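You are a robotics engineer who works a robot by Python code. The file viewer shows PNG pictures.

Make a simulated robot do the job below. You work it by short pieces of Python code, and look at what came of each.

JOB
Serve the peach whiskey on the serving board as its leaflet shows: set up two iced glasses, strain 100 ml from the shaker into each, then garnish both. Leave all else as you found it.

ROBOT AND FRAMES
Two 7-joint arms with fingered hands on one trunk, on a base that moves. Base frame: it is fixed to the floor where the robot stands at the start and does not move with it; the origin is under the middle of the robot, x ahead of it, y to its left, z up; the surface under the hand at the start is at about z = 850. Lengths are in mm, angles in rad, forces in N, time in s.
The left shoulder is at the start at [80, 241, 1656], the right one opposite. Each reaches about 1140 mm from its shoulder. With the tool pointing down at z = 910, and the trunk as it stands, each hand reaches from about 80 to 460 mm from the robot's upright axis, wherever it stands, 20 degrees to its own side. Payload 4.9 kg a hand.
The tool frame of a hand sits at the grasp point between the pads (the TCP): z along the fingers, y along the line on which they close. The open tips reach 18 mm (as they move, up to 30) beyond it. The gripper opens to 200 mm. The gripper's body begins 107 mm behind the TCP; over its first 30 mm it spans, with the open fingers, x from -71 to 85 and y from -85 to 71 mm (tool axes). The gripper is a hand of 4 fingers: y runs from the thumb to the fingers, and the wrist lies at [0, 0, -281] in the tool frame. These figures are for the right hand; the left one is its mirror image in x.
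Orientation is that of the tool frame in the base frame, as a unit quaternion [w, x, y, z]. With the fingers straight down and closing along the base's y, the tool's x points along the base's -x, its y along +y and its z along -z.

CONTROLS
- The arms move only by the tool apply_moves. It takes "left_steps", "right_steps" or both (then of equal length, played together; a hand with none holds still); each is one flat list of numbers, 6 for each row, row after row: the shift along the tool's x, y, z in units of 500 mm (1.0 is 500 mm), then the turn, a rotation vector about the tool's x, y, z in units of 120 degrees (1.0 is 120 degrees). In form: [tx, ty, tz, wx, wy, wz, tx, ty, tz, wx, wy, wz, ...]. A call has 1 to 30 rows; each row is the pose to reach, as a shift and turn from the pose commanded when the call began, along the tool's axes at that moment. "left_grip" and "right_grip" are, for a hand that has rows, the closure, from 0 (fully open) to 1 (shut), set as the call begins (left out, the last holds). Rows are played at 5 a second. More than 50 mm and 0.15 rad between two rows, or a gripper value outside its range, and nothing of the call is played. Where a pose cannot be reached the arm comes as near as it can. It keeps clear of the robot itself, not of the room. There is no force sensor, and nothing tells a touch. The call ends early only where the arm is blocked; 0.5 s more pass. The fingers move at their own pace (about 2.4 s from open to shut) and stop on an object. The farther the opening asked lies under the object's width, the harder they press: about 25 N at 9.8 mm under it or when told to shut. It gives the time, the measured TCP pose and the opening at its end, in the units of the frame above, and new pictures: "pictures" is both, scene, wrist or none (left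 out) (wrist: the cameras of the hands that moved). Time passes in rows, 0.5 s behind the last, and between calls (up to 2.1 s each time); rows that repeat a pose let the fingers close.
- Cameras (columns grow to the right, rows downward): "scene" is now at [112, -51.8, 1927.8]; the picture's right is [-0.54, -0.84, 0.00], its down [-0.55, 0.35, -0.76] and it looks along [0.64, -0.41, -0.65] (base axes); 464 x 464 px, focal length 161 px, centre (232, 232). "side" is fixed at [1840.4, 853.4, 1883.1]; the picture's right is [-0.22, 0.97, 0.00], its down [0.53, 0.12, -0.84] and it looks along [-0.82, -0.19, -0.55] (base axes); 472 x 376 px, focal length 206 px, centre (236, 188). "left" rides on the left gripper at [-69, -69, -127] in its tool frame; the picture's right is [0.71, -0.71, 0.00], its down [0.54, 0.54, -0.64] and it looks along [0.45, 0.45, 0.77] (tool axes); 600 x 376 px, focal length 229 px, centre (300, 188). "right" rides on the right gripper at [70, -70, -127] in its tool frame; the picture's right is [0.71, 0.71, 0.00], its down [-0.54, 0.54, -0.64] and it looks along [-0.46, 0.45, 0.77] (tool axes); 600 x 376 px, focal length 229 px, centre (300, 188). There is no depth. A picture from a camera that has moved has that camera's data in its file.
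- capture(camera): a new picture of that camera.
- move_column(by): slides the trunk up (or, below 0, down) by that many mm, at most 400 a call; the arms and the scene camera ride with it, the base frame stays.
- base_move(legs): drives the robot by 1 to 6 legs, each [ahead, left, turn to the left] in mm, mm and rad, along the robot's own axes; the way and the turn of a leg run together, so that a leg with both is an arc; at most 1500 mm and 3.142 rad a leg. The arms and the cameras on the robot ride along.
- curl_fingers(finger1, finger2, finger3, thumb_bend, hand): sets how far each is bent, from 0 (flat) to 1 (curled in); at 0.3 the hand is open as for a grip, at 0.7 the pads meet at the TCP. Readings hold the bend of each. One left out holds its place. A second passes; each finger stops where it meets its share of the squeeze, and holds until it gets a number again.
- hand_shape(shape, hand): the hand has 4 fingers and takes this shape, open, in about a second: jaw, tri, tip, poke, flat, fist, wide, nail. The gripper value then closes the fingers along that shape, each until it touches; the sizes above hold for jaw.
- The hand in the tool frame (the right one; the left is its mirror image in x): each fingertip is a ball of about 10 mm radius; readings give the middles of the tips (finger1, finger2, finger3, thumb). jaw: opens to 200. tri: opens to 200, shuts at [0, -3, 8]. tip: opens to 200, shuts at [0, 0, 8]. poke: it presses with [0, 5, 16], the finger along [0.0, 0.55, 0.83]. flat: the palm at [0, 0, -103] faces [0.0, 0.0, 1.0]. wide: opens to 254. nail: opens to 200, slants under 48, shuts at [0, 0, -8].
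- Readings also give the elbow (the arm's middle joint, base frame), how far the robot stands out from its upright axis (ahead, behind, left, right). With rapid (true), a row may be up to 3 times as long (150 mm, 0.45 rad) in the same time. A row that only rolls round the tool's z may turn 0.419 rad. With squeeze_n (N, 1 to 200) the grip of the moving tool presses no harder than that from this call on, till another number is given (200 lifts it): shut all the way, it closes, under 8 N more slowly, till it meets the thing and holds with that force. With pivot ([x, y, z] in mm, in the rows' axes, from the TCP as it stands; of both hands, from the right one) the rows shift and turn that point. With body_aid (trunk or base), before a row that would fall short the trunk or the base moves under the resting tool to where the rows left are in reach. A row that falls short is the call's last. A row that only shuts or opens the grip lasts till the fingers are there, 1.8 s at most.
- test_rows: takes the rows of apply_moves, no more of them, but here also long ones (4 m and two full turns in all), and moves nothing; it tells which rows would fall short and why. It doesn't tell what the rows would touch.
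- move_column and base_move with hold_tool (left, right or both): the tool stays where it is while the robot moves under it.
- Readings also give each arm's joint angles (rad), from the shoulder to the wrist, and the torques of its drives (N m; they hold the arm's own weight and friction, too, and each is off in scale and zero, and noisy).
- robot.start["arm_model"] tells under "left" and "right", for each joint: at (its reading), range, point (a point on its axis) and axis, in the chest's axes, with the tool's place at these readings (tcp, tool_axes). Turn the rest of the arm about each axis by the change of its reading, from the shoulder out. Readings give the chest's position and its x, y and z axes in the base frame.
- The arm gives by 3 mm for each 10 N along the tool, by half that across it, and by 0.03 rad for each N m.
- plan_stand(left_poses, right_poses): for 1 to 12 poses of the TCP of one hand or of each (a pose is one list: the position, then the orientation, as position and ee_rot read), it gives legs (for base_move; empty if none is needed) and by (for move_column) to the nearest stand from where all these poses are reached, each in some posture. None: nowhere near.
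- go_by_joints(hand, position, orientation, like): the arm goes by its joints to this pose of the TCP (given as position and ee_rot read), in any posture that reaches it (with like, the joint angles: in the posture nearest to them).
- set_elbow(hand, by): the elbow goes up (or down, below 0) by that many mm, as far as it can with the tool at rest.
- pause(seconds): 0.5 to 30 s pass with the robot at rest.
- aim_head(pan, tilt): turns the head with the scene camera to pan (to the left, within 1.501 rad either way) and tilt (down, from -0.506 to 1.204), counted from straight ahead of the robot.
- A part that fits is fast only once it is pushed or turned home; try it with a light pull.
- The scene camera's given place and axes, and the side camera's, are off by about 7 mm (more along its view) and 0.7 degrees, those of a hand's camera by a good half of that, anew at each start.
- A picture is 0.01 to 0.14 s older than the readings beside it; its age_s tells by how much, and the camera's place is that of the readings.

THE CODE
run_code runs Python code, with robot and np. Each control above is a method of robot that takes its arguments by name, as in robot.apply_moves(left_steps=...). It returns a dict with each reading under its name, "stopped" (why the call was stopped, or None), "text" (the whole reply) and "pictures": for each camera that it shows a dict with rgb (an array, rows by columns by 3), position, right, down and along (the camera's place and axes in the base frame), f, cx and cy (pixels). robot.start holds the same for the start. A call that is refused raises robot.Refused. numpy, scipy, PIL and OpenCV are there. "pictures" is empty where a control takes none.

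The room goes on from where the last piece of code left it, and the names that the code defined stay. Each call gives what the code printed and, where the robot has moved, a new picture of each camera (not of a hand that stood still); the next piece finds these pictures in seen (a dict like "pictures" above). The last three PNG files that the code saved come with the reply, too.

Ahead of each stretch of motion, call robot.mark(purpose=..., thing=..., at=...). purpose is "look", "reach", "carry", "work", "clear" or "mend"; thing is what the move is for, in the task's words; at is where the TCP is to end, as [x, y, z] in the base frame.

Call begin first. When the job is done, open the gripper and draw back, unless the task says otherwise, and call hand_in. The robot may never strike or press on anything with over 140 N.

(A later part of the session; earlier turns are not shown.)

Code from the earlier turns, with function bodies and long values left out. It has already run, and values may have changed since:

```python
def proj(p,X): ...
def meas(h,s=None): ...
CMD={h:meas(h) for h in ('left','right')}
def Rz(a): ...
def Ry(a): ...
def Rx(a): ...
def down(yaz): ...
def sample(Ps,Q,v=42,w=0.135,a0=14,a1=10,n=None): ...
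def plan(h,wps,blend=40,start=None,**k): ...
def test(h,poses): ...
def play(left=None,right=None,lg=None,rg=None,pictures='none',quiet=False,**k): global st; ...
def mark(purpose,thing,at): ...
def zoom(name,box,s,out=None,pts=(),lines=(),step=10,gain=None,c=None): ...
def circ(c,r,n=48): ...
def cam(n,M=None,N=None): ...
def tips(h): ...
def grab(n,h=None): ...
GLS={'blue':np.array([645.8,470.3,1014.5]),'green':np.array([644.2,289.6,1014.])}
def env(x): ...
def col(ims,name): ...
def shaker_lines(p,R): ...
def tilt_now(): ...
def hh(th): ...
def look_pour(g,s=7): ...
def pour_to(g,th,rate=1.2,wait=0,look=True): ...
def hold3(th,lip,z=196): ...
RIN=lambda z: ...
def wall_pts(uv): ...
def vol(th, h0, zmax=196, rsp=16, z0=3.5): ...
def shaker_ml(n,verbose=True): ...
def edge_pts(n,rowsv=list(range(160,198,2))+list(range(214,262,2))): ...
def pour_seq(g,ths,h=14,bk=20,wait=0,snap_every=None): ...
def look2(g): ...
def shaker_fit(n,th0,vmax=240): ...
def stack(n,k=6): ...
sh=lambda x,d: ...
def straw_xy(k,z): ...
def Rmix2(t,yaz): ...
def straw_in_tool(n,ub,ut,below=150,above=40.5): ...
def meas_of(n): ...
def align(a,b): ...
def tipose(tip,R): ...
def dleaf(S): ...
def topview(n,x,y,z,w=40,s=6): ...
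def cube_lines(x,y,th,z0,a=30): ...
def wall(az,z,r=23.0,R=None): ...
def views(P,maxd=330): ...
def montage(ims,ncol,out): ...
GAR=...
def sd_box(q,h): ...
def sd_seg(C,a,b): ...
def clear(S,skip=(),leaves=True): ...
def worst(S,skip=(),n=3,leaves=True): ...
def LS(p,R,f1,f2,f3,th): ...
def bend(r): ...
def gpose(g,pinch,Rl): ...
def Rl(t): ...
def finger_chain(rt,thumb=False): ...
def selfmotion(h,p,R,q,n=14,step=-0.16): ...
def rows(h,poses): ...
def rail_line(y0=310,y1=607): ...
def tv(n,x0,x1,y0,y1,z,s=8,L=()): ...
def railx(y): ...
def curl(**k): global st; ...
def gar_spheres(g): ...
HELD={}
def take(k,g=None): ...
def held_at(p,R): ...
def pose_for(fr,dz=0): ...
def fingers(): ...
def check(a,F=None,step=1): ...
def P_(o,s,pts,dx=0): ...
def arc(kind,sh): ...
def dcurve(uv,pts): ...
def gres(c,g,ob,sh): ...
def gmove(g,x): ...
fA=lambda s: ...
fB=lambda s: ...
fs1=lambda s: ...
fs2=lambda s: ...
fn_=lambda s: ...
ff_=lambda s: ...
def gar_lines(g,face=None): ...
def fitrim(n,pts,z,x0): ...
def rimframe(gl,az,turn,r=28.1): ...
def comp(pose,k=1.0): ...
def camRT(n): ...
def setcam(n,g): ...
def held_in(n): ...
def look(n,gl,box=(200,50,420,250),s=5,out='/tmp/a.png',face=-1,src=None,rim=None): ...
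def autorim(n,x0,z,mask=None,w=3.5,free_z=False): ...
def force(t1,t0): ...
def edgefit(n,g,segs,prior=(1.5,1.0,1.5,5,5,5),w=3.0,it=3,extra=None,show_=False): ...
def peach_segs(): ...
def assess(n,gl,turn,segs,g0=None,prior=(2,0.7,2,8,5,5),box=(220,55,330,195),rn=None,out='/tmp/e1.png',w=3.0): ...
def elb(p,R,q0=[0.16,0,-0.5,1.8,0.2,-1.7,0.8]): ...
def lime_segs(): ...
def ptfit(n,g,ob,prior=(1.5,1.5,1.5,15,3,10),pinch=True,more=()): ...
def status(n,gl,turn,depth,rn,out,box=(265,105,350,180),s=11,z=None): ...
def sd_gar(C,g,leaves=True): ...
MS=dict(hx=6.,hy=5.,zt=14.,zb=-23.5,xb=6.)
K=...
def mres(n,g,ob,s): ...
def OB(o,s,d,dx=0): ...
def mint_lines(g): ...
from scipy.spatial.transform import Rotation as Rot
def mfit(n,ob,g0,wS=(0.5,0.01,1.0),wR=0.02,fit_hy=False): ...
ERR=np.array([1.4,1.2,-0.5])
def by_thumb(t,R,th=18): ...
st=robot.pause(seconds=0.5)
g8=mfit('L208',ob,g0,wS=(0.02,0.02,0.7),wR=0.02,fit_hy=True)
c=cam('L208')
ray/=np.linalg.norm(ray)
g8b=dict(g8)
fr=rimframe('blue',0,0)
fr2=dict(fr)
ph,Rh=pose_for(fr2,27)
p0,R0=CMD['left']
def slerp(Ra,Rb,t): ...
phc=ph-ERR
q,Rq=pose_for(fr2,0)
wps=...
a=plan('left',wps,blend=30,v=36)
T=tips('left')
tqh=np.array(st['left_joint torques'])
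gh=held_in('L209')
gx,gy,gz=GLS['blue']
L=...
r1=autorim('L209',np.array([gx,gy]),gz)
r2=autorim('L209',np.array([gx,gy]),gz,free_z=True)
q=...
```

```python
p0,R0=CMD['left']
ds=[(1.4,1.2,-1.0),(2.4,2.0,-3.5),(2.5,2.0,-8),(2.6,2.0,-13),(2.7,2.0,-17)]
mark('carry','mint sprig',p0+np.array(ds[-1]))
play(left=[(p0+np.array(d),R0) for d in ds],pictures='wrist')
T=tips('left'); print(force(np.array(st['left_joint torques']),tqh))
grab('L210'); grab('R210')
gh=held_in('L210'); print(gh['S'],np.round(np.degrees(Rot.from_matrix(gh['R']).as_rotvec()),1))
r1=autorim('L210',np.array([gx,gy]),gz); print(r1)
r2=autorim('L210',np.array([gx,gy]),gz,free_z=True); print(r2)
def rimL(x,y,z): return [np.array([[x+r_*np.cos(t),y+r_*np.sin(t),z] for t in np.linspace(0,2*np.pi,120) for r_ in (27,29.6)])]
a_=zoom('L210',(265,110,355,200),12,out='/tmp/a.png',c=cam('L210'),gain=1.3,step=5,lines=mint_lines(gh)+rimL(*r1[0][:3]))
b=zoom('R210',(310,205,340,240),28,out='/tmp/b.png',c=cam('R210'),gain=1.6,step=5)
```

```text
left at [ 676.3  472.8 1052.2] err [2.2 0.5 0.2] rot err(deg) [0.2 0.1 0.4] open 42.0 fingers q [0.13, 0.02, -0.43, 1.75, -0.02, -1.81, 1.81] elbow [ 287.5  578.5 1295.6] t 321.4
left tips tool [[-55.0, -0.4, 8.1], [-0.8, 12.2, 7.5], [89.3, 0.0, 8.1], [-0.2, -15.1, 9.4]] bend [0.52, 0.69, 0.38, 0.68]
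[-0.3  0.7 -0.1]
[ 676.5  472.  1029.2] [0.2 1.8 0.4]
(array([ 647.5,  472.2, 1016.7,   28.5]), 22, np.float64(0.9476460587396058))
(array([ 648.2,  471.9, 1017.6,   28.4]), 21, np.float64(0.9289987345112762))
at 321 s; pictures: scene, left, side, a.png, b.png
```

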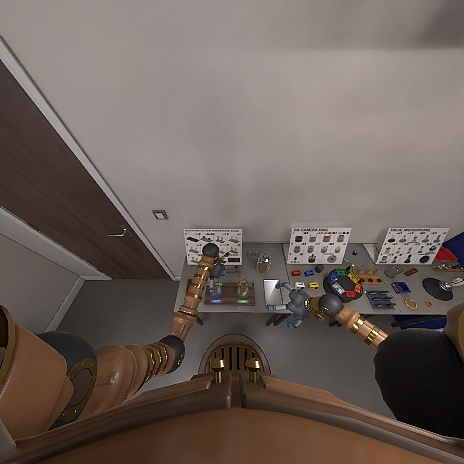

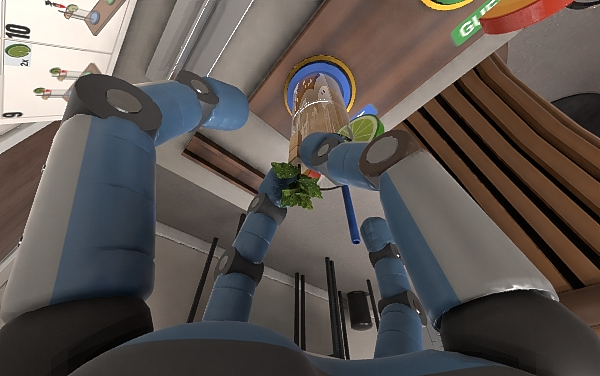

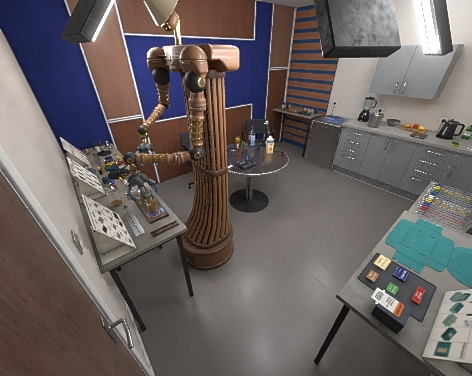

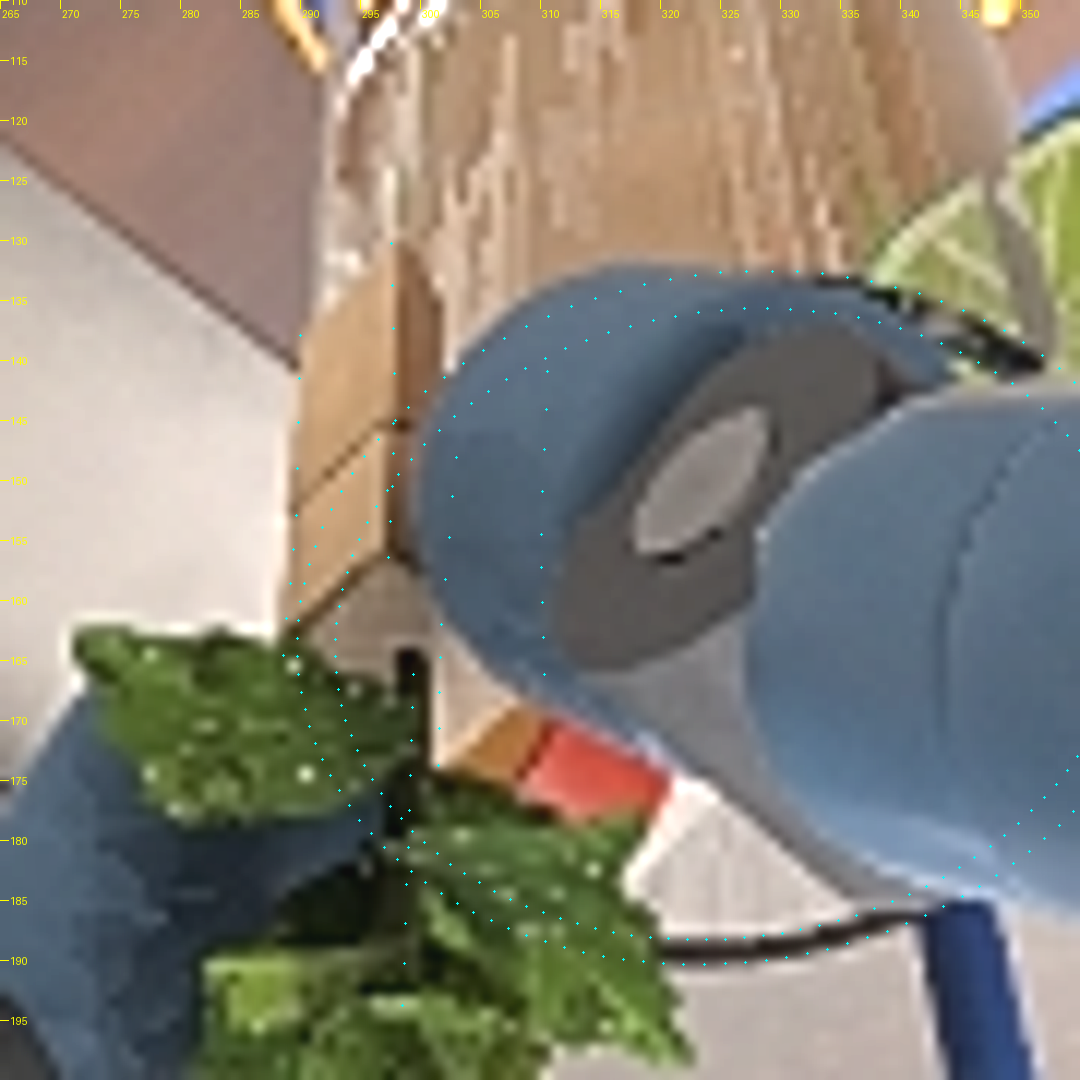

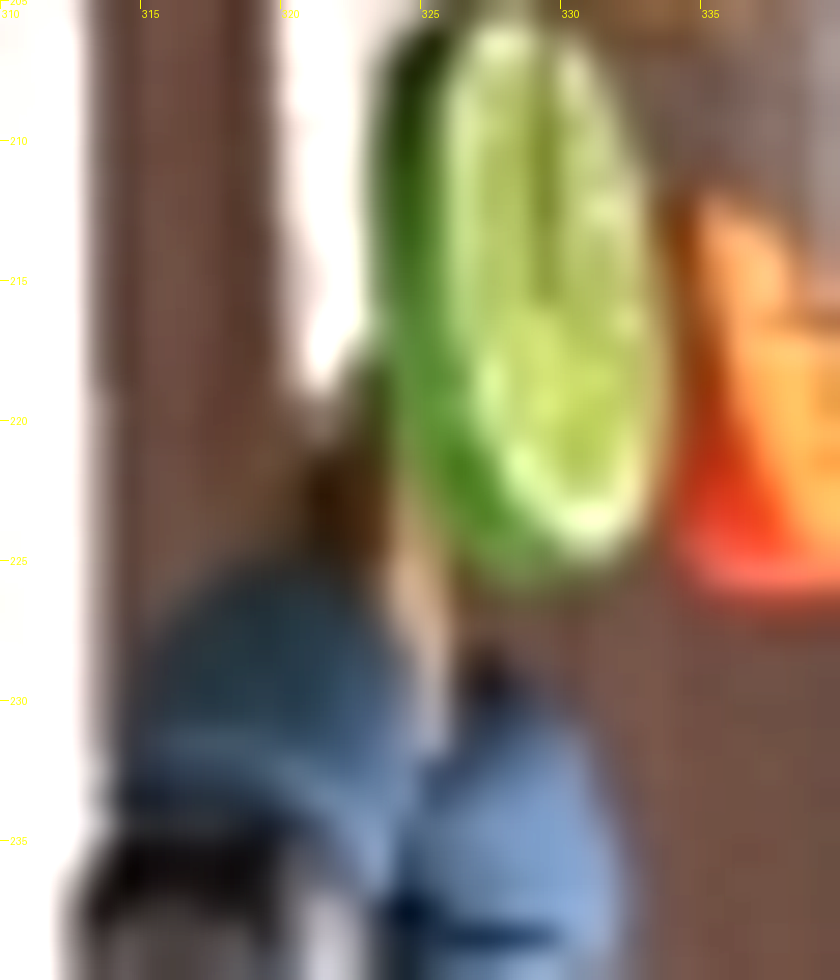

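```python
p0,R0=CMD['left']
ds=[(0,0,-3.5),(-0.1,0,-7.5),(-0.2,0,-10.5),(-0.2,0,-12.3),(-0.2,0,-13.3)]
mark('carry','mint sprig',p0+np.array(ds[-1]))
play(left=[(p0+np.array(d),R0) for d in ds],pictures='wrist')
T=tips('left'); print(force(np.array(st['left_joint torques']),tqh))
grab('L211'); grab('R211')
gh=held_in('L211'); print(gh['S'],np.round(np.degrees(Rot.from_matrix(gh['R']).as_rotvec()),1))
r1=autorim('L211',np.array([gx,gy]),gz); print(r1)
a_=zoom('L211',(265,110,365,210),11,out='/tmp/a.png',c=cam('L211'),gain=1.3,step=5,lines=mint_lines(gh)+rimL(*r1[0][:3]))
b=zoom('R211',(310,205,340,240),28,out='/tmp/b.png',c=cam('R211'),gain=1.6,step=5)
```

```text
left at [ 674.8  472.9 1039.2] err [0.8 0.5 0.5] rot err(deg) [0.2 0.1 0.4] open 42.0 fingers q [0.13, 0.02, -0.43, 1.72, -0.02, -1.77, 1.81] elbow [ 285.6  583.4 1291.6] t 322.6
left tips tool [[-55.0, -0.4, 8.1], [-0.8, 12.2, 7.5], [89.3, 0.0, 8.1], [0.7, -14.3, 9.2]] bend [0.52, 0.69, 0.38, 0.68]
[-1.4  1.1  0.4]
[ 676.4  472.3 1017. ] [0.2 1.7 0.5]
(array([ 647.3,  472.3, 1016.7,   28.7]), 22, np.float64(0.7114844585331036))
at 323 s; pictures: scene, left, side, a.png, b.png
```

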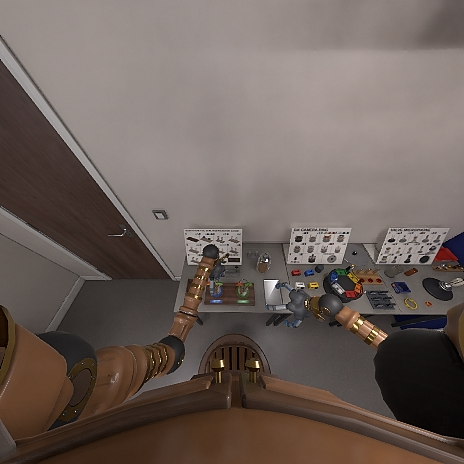

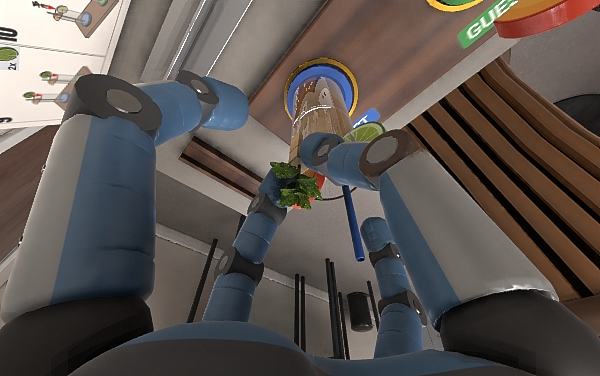

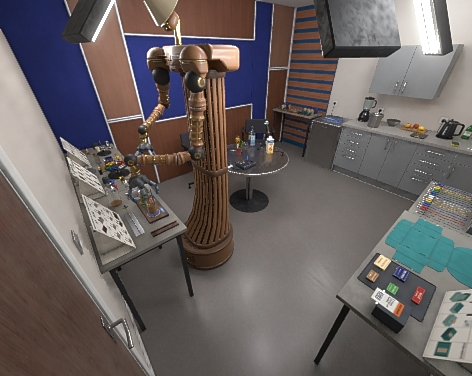

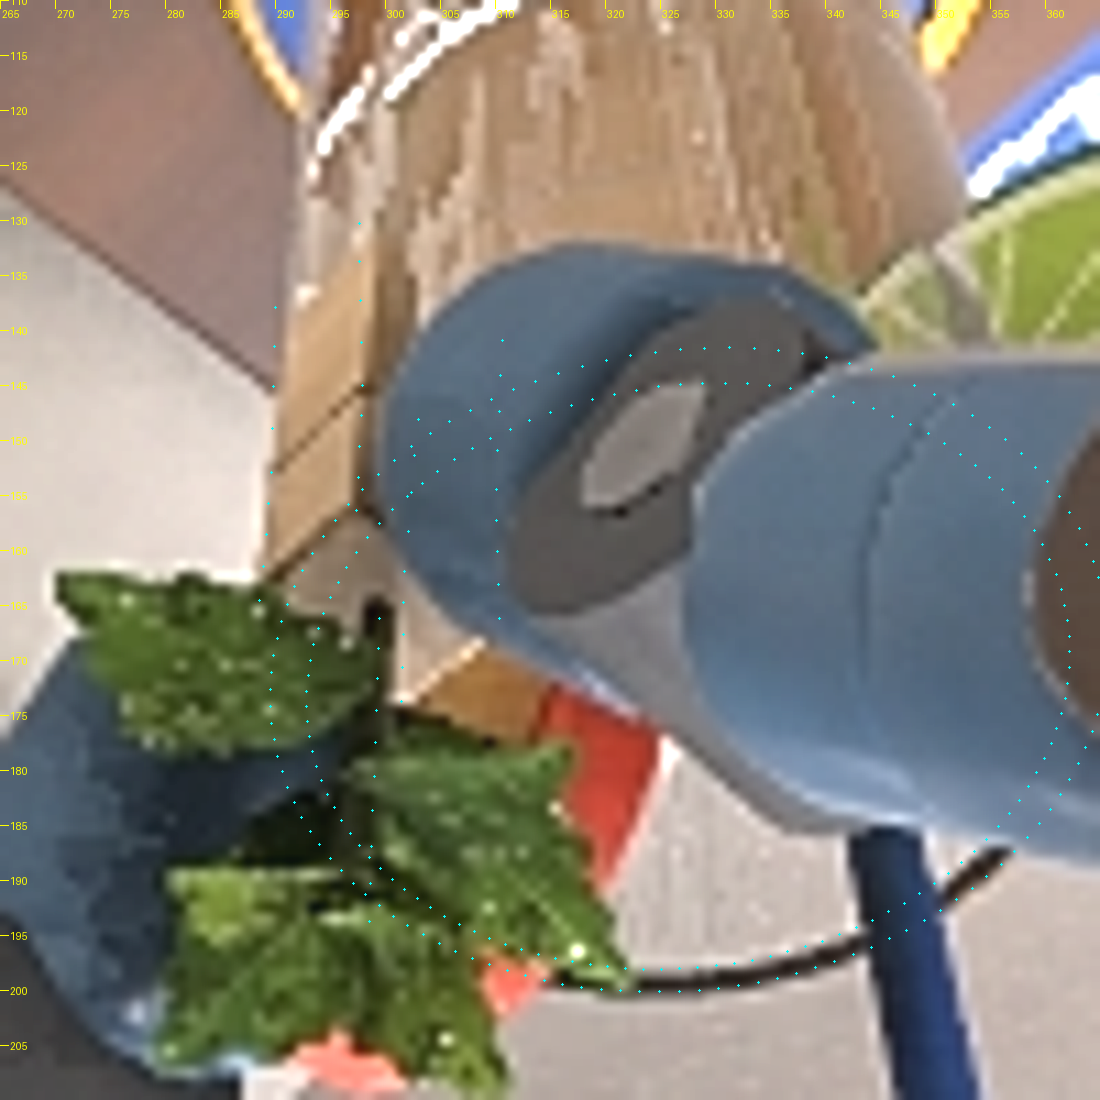

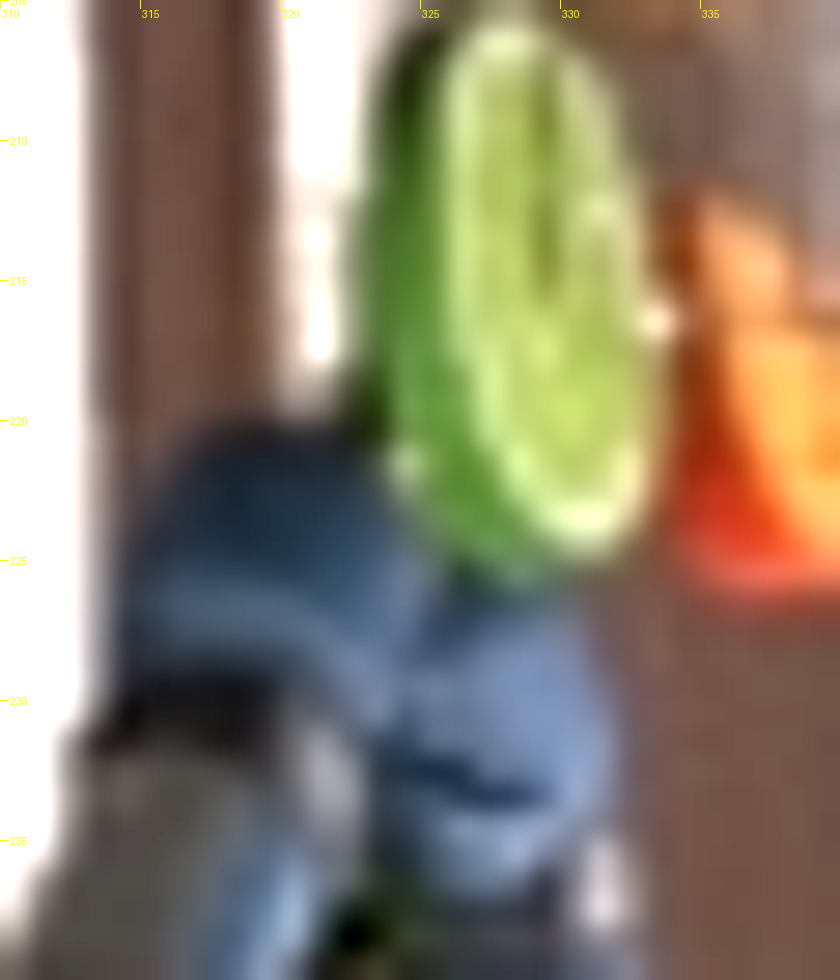

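```python
p0,R0=CMD['left']
ds=[(-0.4,0,-0.9),(-0.5,0,-1.7)]
mark('work','mint sprig',p0+np.array(ds[-1]))
play(left=[(p0+np.array(d),R0) for d in ds],pictures='wrist')
T=tips('left'); print(force(np.array(st['left_joint torques']),tqh))
grab('L212'); grab('R212')
gh=held_in('L212'); print(gh['S'],np.round(np.degrees(Rot.from_matrix(gh['R']).as_rotvec()),1))
r1=autorim('L212',np.array([gx,gy]),gz); print(r1)
ims=[zoom(n,(275,120,325,185),14,c=cam(n),gain=1.3,step=5) for n in ('L211','L212')]
montage(ims,2,'/tmp/a.png')
```

```text
left at [ 675.9  472.6 1037.3] err [2.5 0.2 0.3] rot err(deg) [0.2 0.1 0.4] open 42.0 fingers q [0.13, 0.02, -0.43, 1.71, -0.02, -1.77, 1.81] elbow [ 284.1  581.5 1293.5] t 323.2
left tips tool [[-55.0, -0.4, 8.1], [-0.8, 12.2, 7.5], [89.3, 0.0, 8.1], [0.7, -14.3, 9.2]] bend [0.52, 0.69, 0.38, 0.68]
[-2.2  1.3  1.9]
[ 675.1  473.5 1014.9] [0.4 1.7 0.5]
(array([ 647.4,  473.1, 1016.7,   29.1]), 21, np.float64(0.648620008402775))
at 323 s; pictures: scene, side, a.png
```

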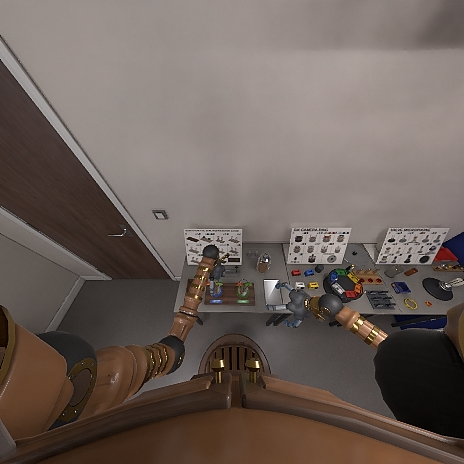

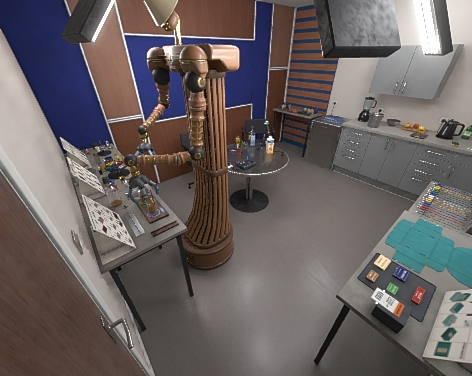

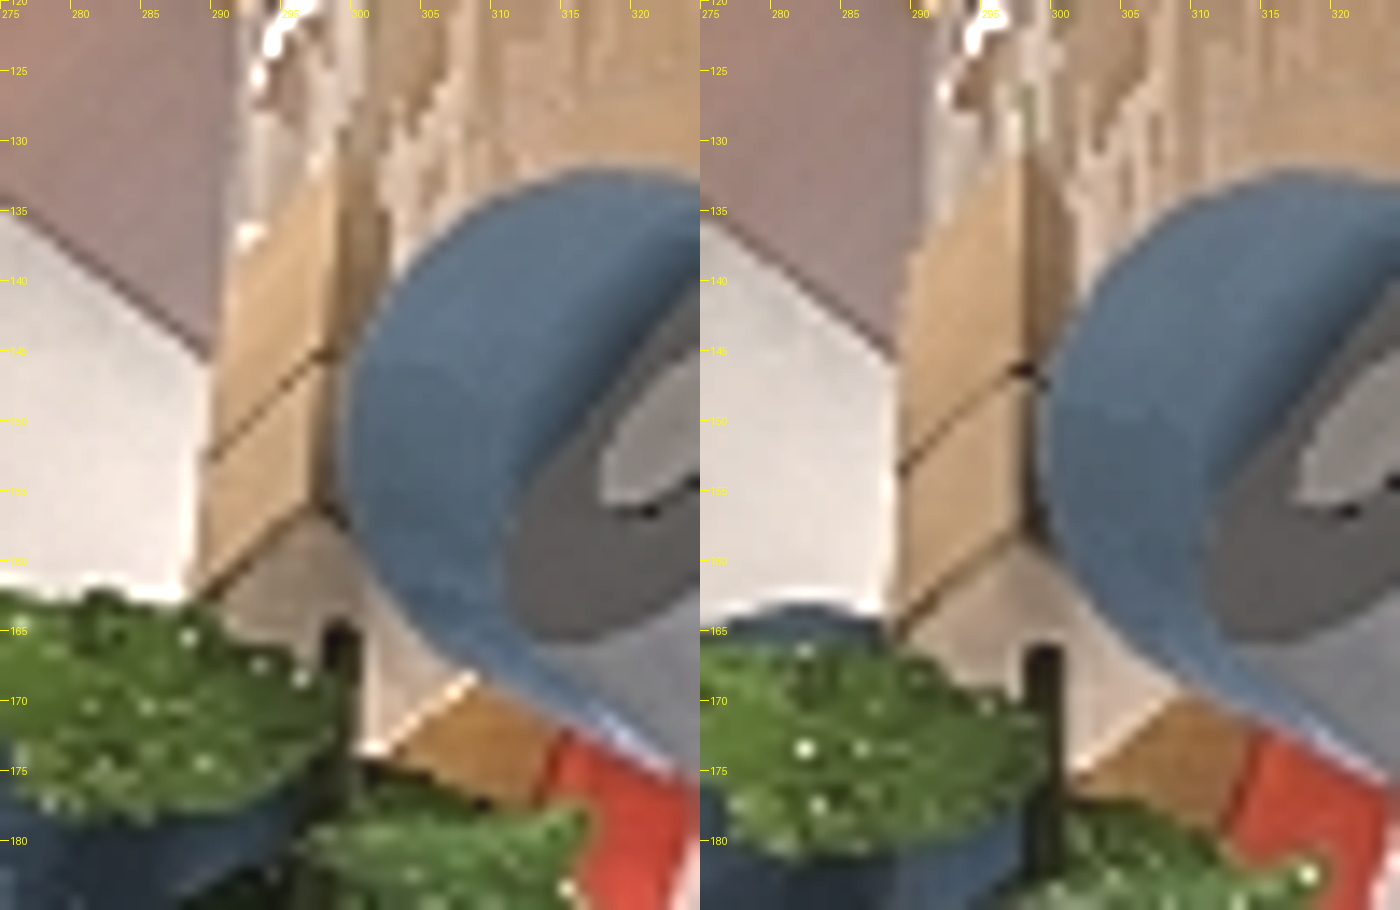

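```python
mark('clear','mint sprig',CMD['left'][0])
curl(f2=26.5,th=26.5)
grab('L213')
g=dict(kind='mint',S=np.array([791,333.0,890.6]),R=Ry(5))
ims=[zoom('L205',(325,65,385,125),15,c=cam('L205'),gain=1.6,step=5,lines=mint_lines(g)),zoom('R208',(238,150,268,185),26,c=cam('R208'),gain=1.3,step=5,lines=mint_lines(g))]
montage(ims,2,'/tmp/b.png')
a_=zoom('L213',(255,110,365,220),10,out='/tmp/a.png',c=cam('L213'),gain=1.3,step=5)
```

```text
curl None [[-55.0, -0.4, 8.1], [0.0, 21.3, 8.1], [89.3, 0.0, 8.1], [0.4, -27.4, 7.8]] [0.52, 0.66, 0.38, 0.63] open 46.4 t 324.5
at 324 s; pictures: scene, left, side, b.png, a.png
```

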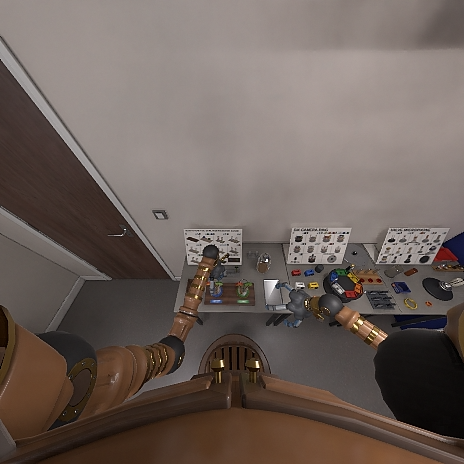

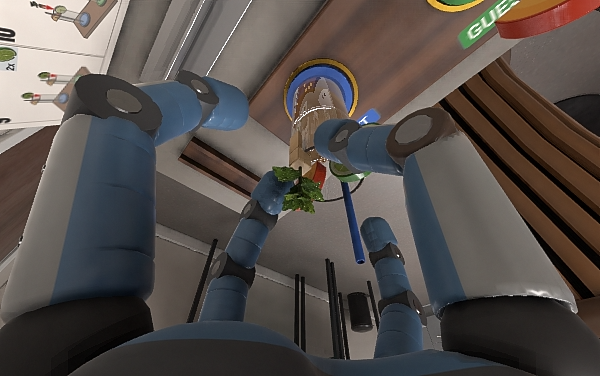

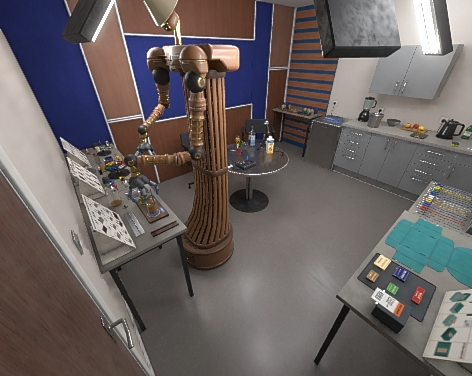

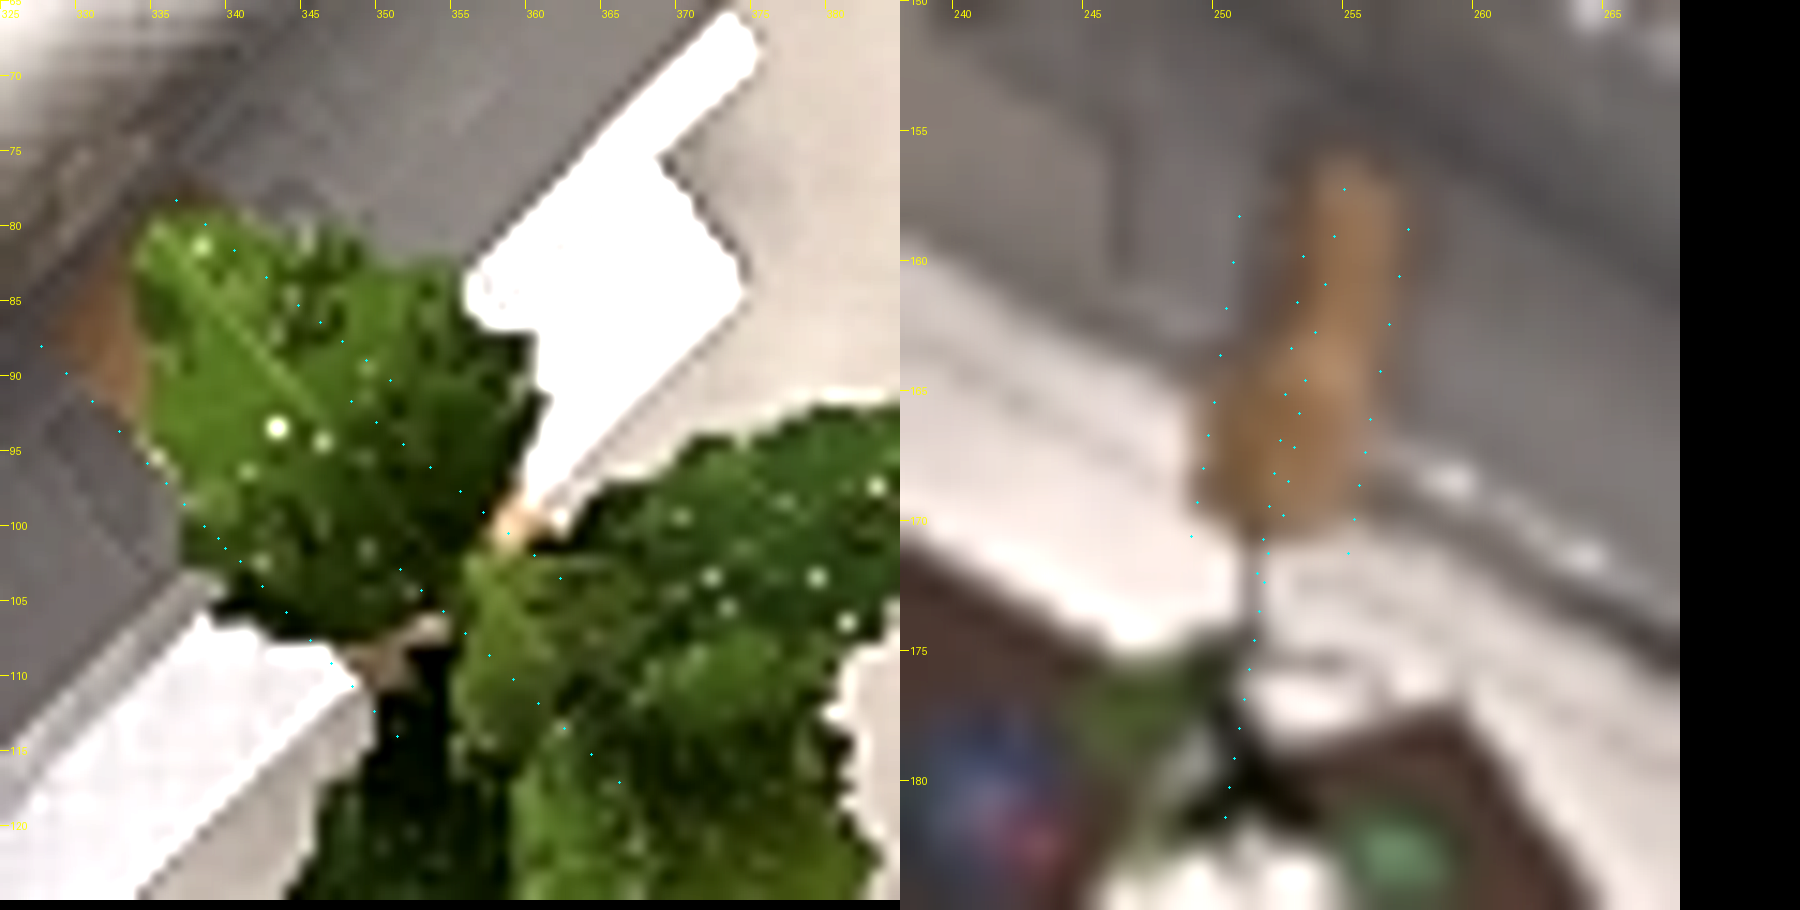

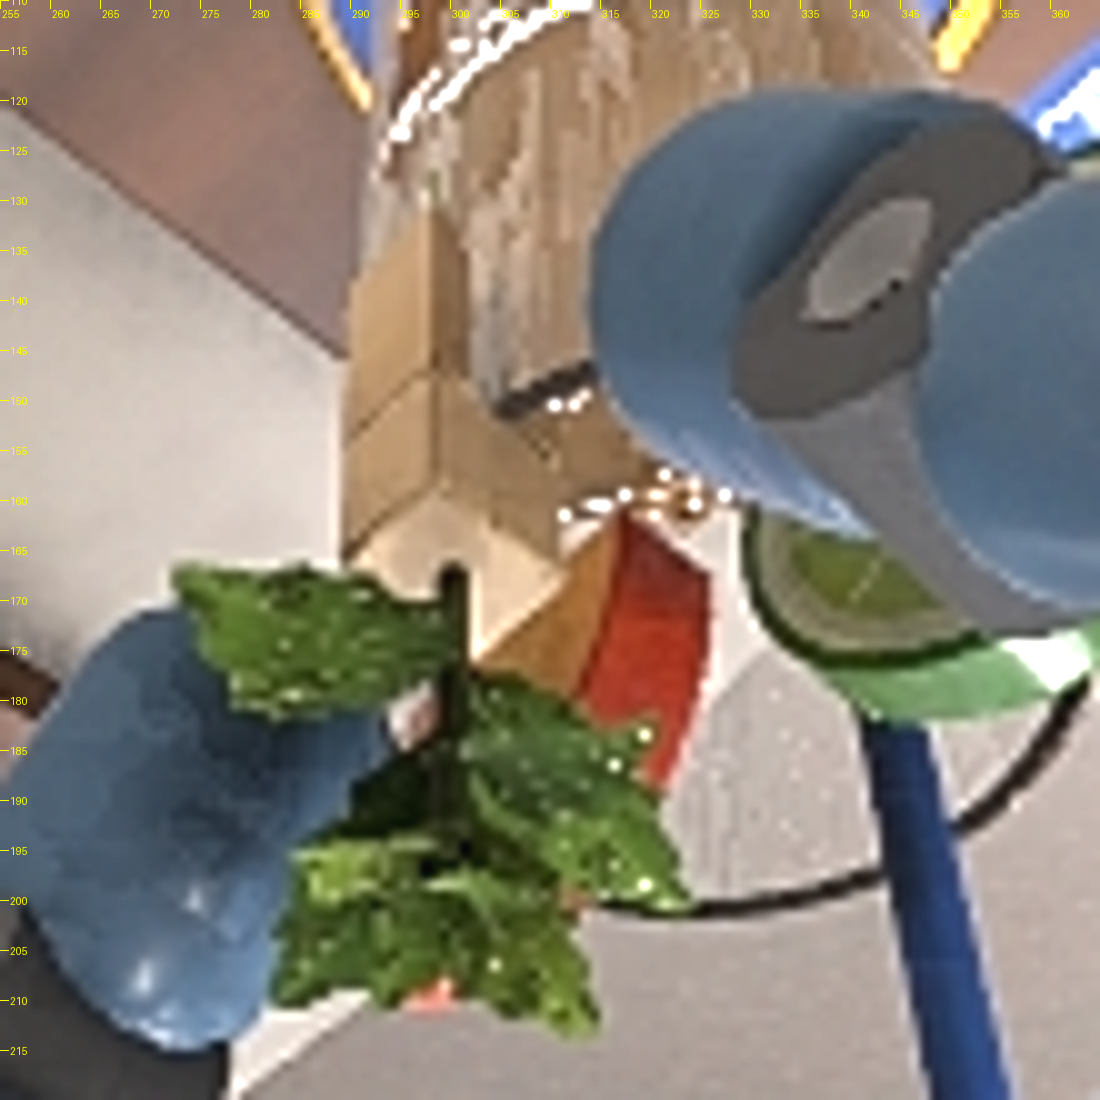

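```python
GAR['mintB']=dict(kind='mint',S=np.array([674.3,472.5,1016.7]),R=np.eye(3)); HELD.clear()
GAR['mint2']=dict(kind='mint',S=np.array([791,332.7,890.6]),R=Ry(4))
R2=Rx(-1)@Ry(6)@down(90)
tipc=np.array([792.0,332.7,890.6+15.0])
pg=tipc-R2@np.array([0,0,8.0])-ERR
p0,R0=CMD['left']
wps=[(p0+np.array([0,0,62]),R0),(np.array([715,445,1118.]),slerp(R0,R2,0.3)),(np.array([786,362,1085.]),slerp(R0,R2,0.8)),(pg+np.array([0,0,85]),R2),(pg,R2)]
a=plan('left',wps,blend=25,v=42,a0=7,a1=7)
print(len(a)); print(test('left',a)['text'][:60])
def chk(a,F,skip=()):
    prev=CMD['left']
    for p,R in a:
        for t in (0.5,1):
            q=prev[0]+(p-prev[0])*t
            S=LS(q+ERR,R,*F)
            ds=[]
            for k in ('mintB','mint2','mintG'):
                if k in GAR:
                    cc=GAR[k]['S']+GAR[k]['R']@np.array([0,0,36.]); ds.append((k,round(float(np.min(np.linalg.norm(S[0]-cc,axis=1)-S[1])-10.5),1)))
            print(np.round(q),worst(S,('mintB','mint2','mintG')+tuple(skip),2),ds)
        prev=(p,R)
chk(a,(55,26.5,89.3,27))
for dz in (0,50):
    print(elb(np.array([671,289.7,1039+dz]),Ry(2.5)@down(90)))
```

```text
15
every row is in reach
left fingertips at the last pose, as now bent (base frame): [[874.0, -252.0, 900.0], [843.0, -202.0, 905.0], [760.0, -165.0, 915.0], [814.0, -240.0, 906.0]]
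every row is in reach
left fingertips at the last pose, as n
[ 673.  472. 1040.] blue 5.5 limeB 13.2 [('mintB', 12.3), ('mint2', 163.2)]
[ 673.  472. 1044.] blue 8.6 limeB 13.2 [('mintB', 10.5), ('mint2', 165.1)]
[ 673.  472. 1050.] limeB 13.5 blue 14.9 [('mintB', 7.2), ('mint2', 169.0)]
[ 673.  472. 1057.] limeB 15.4 blue 21.3 [('mintB', 5.1), ('mint2', 173.0)]
[ 673.  472. 1067.] limeB 20.7 straw_blue 24.9 [('mintB', 5.1), ('mint2', 179.3)]
[ 674.  472. 1077.] straw_blue 24.9 limeB 27.9 [('mintB', 8.6), ('mint2', 185.8)]
[ 678.  469. 1089.] straw_blue 20.4 limeB 40.1 [('mintB', 17.1), ('mint2', 190.7)]
[ 682.  466. 1100.] straw_blue 19.5 limeB 52.4 [('mintB', 25.7), ('mint2', 196.3)]
[ 695.  458. 1107.] straw_blue 16.7 limeB 65.5 [('mintB', 31.9), ('mint2', 193.0)]
[ 707.  449. 1113.] straw_blue 21.5 limeB 65.6 [('mintB', 42.1), ('mint2', 191.2)]
[ 721.  436. 1111.] straw_blue 31.3 limeB 61.2 [('mintB', 49.1), ('mint2', 180.4)]
[ 734.  422. 1109.] straw_blue 45.0 limeB 60.1 [('mintB', 55.2), ('mint2', 171.3)]
[ 747.  407. 1103.] limeB 60.4 straw_blue 61.7 [('mintB', 59.4), ('mint2', 159.3)]
[ 760.  393. 1097.] limeB 64.2 straw_blue 79.1 [('mintB', 67.0), ('mint2', 148.0)]
[ 771.  378. 1089.] limeB 70.8 peachG 78.8 [('mintB', 77.9), ('mint2', 135.8)]
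[ 783.  364. 1080.] peachG 71.1 green 78.7 [('mintB', 90.4), ('mint2', 125.1)]
[ 786.  356. 1062.] peachG 58.1 green 63.0 [('mintB', 96.6), ('mint2', 106.9)]
[ 789.  348. 1044.] peachG 48.6 green 49.3 [('mintB', 104.7), ('mint2', 89.2)]
[ 790.  342. 1026.] green 39.6 peachG 43.5 [('mintB', 110.6), ('mint2', 72.1)]
[ 791.  336. 1008.] green 35.1 peachG 42.8 [('mintB', 116.3), ('mint2', 55.8)]
[791. 334. 992.] green 33.6 peachG 42.6 [('mintB', 118.0), ('mint2', 41.7)]
[791. 332. 976.] green 32.7 peachG 42.9 [('mintB', 120.7), ('mint2', 27.6)]
[791. 332. 963.] green 32.7 leaflet 42.1 [('mintB', 119.0), ('mint2', 17.6)]
[791. 332. 951.] green 32.7 leaflet 35.4 [('mintB', 116.8), ('mint2', 9.7)]
[791. 332. 941.] leaflet 30.4 rail 31.4 [('mintB', 115.8), ('mint2', 6.2)]
[791. 332. 932.] rail 22.0 leaflet 25.4 [('mintB', 115.5), ('mint2', 5.8)]
[791. 332. 926.] rail 15.9 leaflet 22.1 [('mintB', 115.6), ('mint2', 7.2)]
[791. 332. 920.] rail 9.7 leaflet 18.9 [('mintB', 115.9), ('mint2', 9.8)]
[791. 332. 917.] rail 6.9 leaflet 17.3 [('mintB', 116.2), ('mint2', 11.3)]
[791. 332. 914.] rail 4.0 leaflet 15.8 [('mintB', 116.5), ('mint2', 12.6)]
q6 -1.72 q4 1.51 e 0.1 E[ 359.  549. 1311.]
q6 -1.84 q4 1.62 e 0.1 E[ 363.  548. 1312.]
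at 324 s; pictures: scene, side
```

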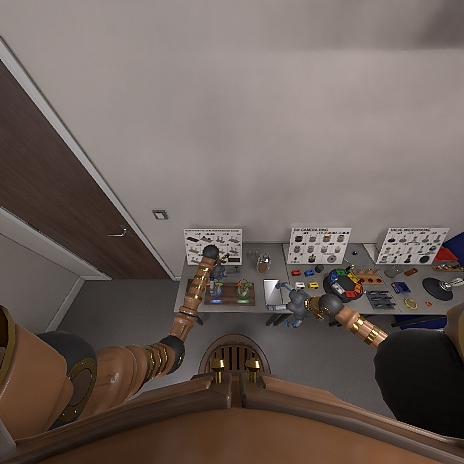

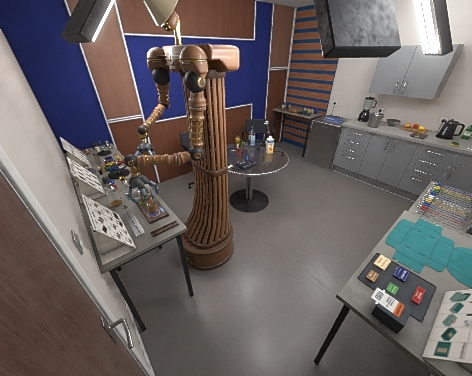

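```python
mark('reach','mint sprig',a[-1][0])
play(left=a,pictures='wrist')
T=tips('left'); print(T); tq0=np.array(st['left_joint torques'])
grab('L214'); grab('R214')
a_=zoom('L214',(260,115,340,195),12,out='/tmp/a.png',c=cam('L214'),gain=1.5,step=5,lines=[np.array([[791,y,890.6] for y in np.linspace(310,450,100)])])
b=zoom('R214',(230,140,370,260),9,out='/tmp/b.png',c=cam('R214'),gain=1.2)
```

```text
left at [792.9 332.  912.2] err [ 1.5  0.4 -1.9] rot err(deg) [ 0.4 -0.   0.4] open 46.5 fingers q [-0.23, 0.55, -0.45, 0.7, 0.31, -1.29, 2.08] elbow [ 491.8  515.4 1379.2] t 328.0
left tips tool [[-55.0, -0.4, 8.1], [0.6, 27.0, 8.4], [89.3, 0.0, 8.1], [0.4, -27.4, 7.8]] bend [0.52, 0.63, 0.38, 0.63]
[[846.8 331.9 898.4]
 [791.3 358.9 903.6]
 [703.3 331.4 913.4]
 [791.9 304.6 904.8]]
at 328 s; pictures: scene, left, side, a.png, b.png
```

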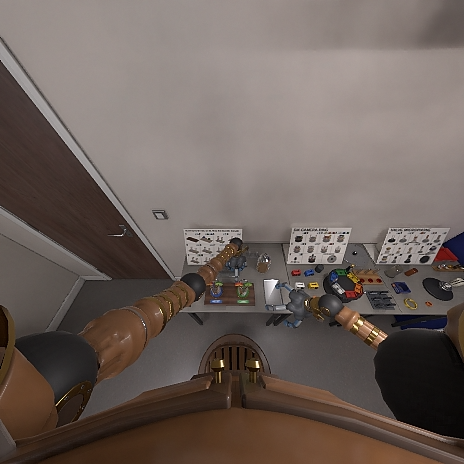

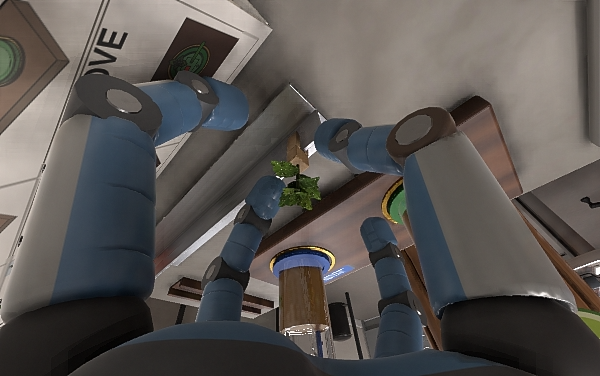

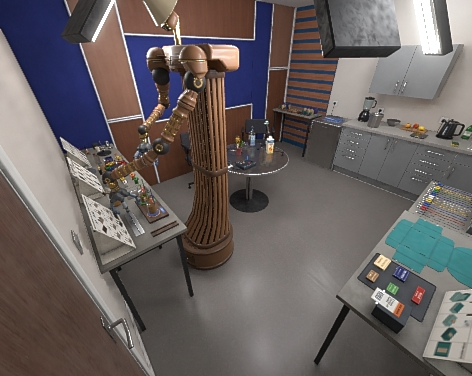

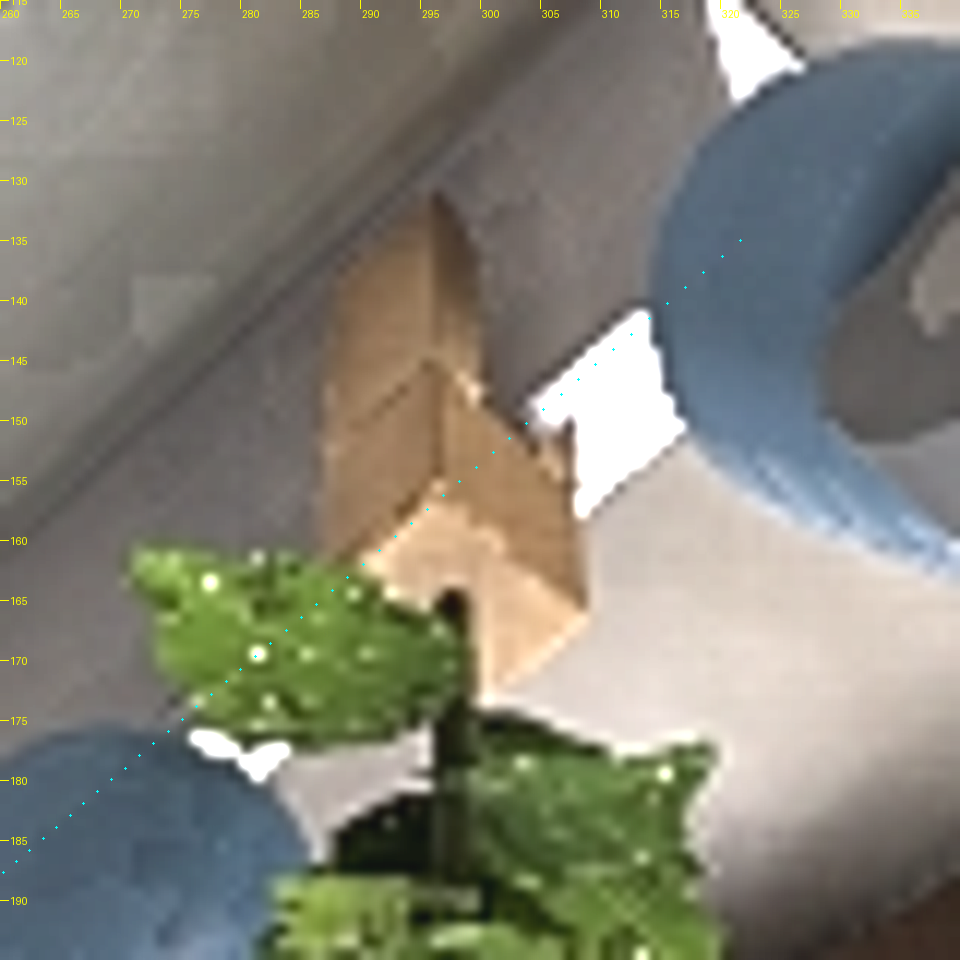

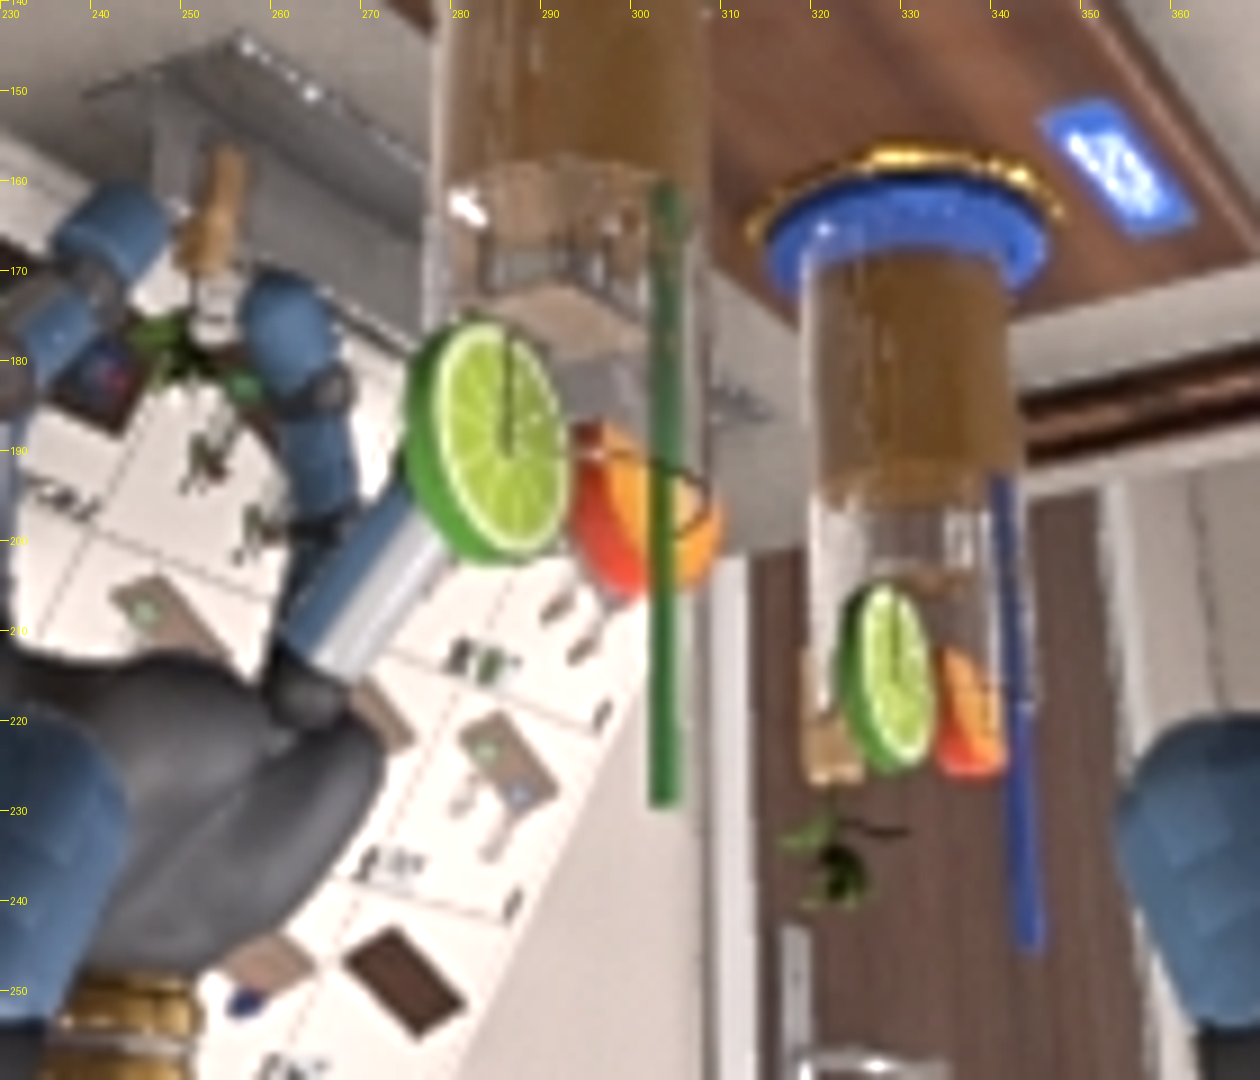

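```python
ob={'bm':(296.3,130.3),'bp':(287.7,138.7),'om':(296.3,145),'op':(287,152.5),'tm':(296.7,155),'fm':(309,165.8),'fp':(300.3,173.7),'st':(297.7,165.5)}
g0=dict(kind='mint',S=np.array([790.9,332.7,890.6]),R=np.eye(3))
gA=mfit('L214',ob,g0,wS=(0.05,0.01,1.0),wR=0.03,fit_hy=True)
gB=mfit('L214',ob,g0,wS=(1.0,0.01,0.05),wR=0.03,fit_hy=True)
p,R=meas('left')
for g in (gA,gB):
    for s in (-1,1):
        q=g['S']+g['R']@np.array([0,s*4.6,14.0]); print(np.round(q,1), np.round(R.T@(q-p),1))
```

```text
L214 S [792.  331.8 890.7] rot [-0.5  5.6  1.7] hy 4.72 res [-0.4  0.2  0.  -0.2  0.3 -0.4  0.7  0.5 -0.3  0.5  0.1 -0.1 -0.8  0.   0.3 -0.6]
L214 S [791.1 332.6 889. ] rot [-0.8  5.2  1.9] hy 4.8 res [-0.4  0.2  0.  -0.2  0.4 -0.3  0.7  0.6 -0.2  0.6  0.1 -0.2 -0.8 -0.1  0.3 -0.6]
[793.5 327.4 904.6] [-1.4 -4.6  7.5]
[793.3 336.6 904.6] [-1.1  4.6  7.5]
[792.5 328.2 903.1] [-0.5 -3.7  9.2]
[792.2 337.4 902.9] [-0.3  5.5  9.2]
at 328 s; pictures: none, as the robot has not moved
```

```python
mark('reach','mint sprig',CMD['left'][0])
curl(f2=11.5,th=12.8)
if st['left_fingertips'][1][1]>14.5:
    st=robot.pause(seconds=max(0.5,round((st['left_fingertips'][1][1]-12)/9,1))); st.setdefault('pictures',{})
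T=tips('left')
print(force(np.array(st['left_joint torques']),tq0))
grab('L215')
a=zoom('L215',(255,115,335,195),12,out='/tmp/a.png',c=cam('L215'),gain=1.5,step=5)
```

```text
curl None [[-55.0, -0.4, 8.1], [-0.7, 18.7, 7.7], [89.3, 0.0, 8.1], [-0.1, -14.1, 8.5]] [0.52, 0.66, 0.38, 0.68] open 42.3 t 329.2
left tips tool [[-55.0, -0.4, 8.1], [0.3, 14.3, 9.1], [89.3, 0.0, 8.1], [0.2, -14.6, 9.2]] bend [0.52, 0.68, 0.38, 0.68]
[-0.  -0.1 -0.8]
at 330 s; pictures: scene, left, side, a.png
```

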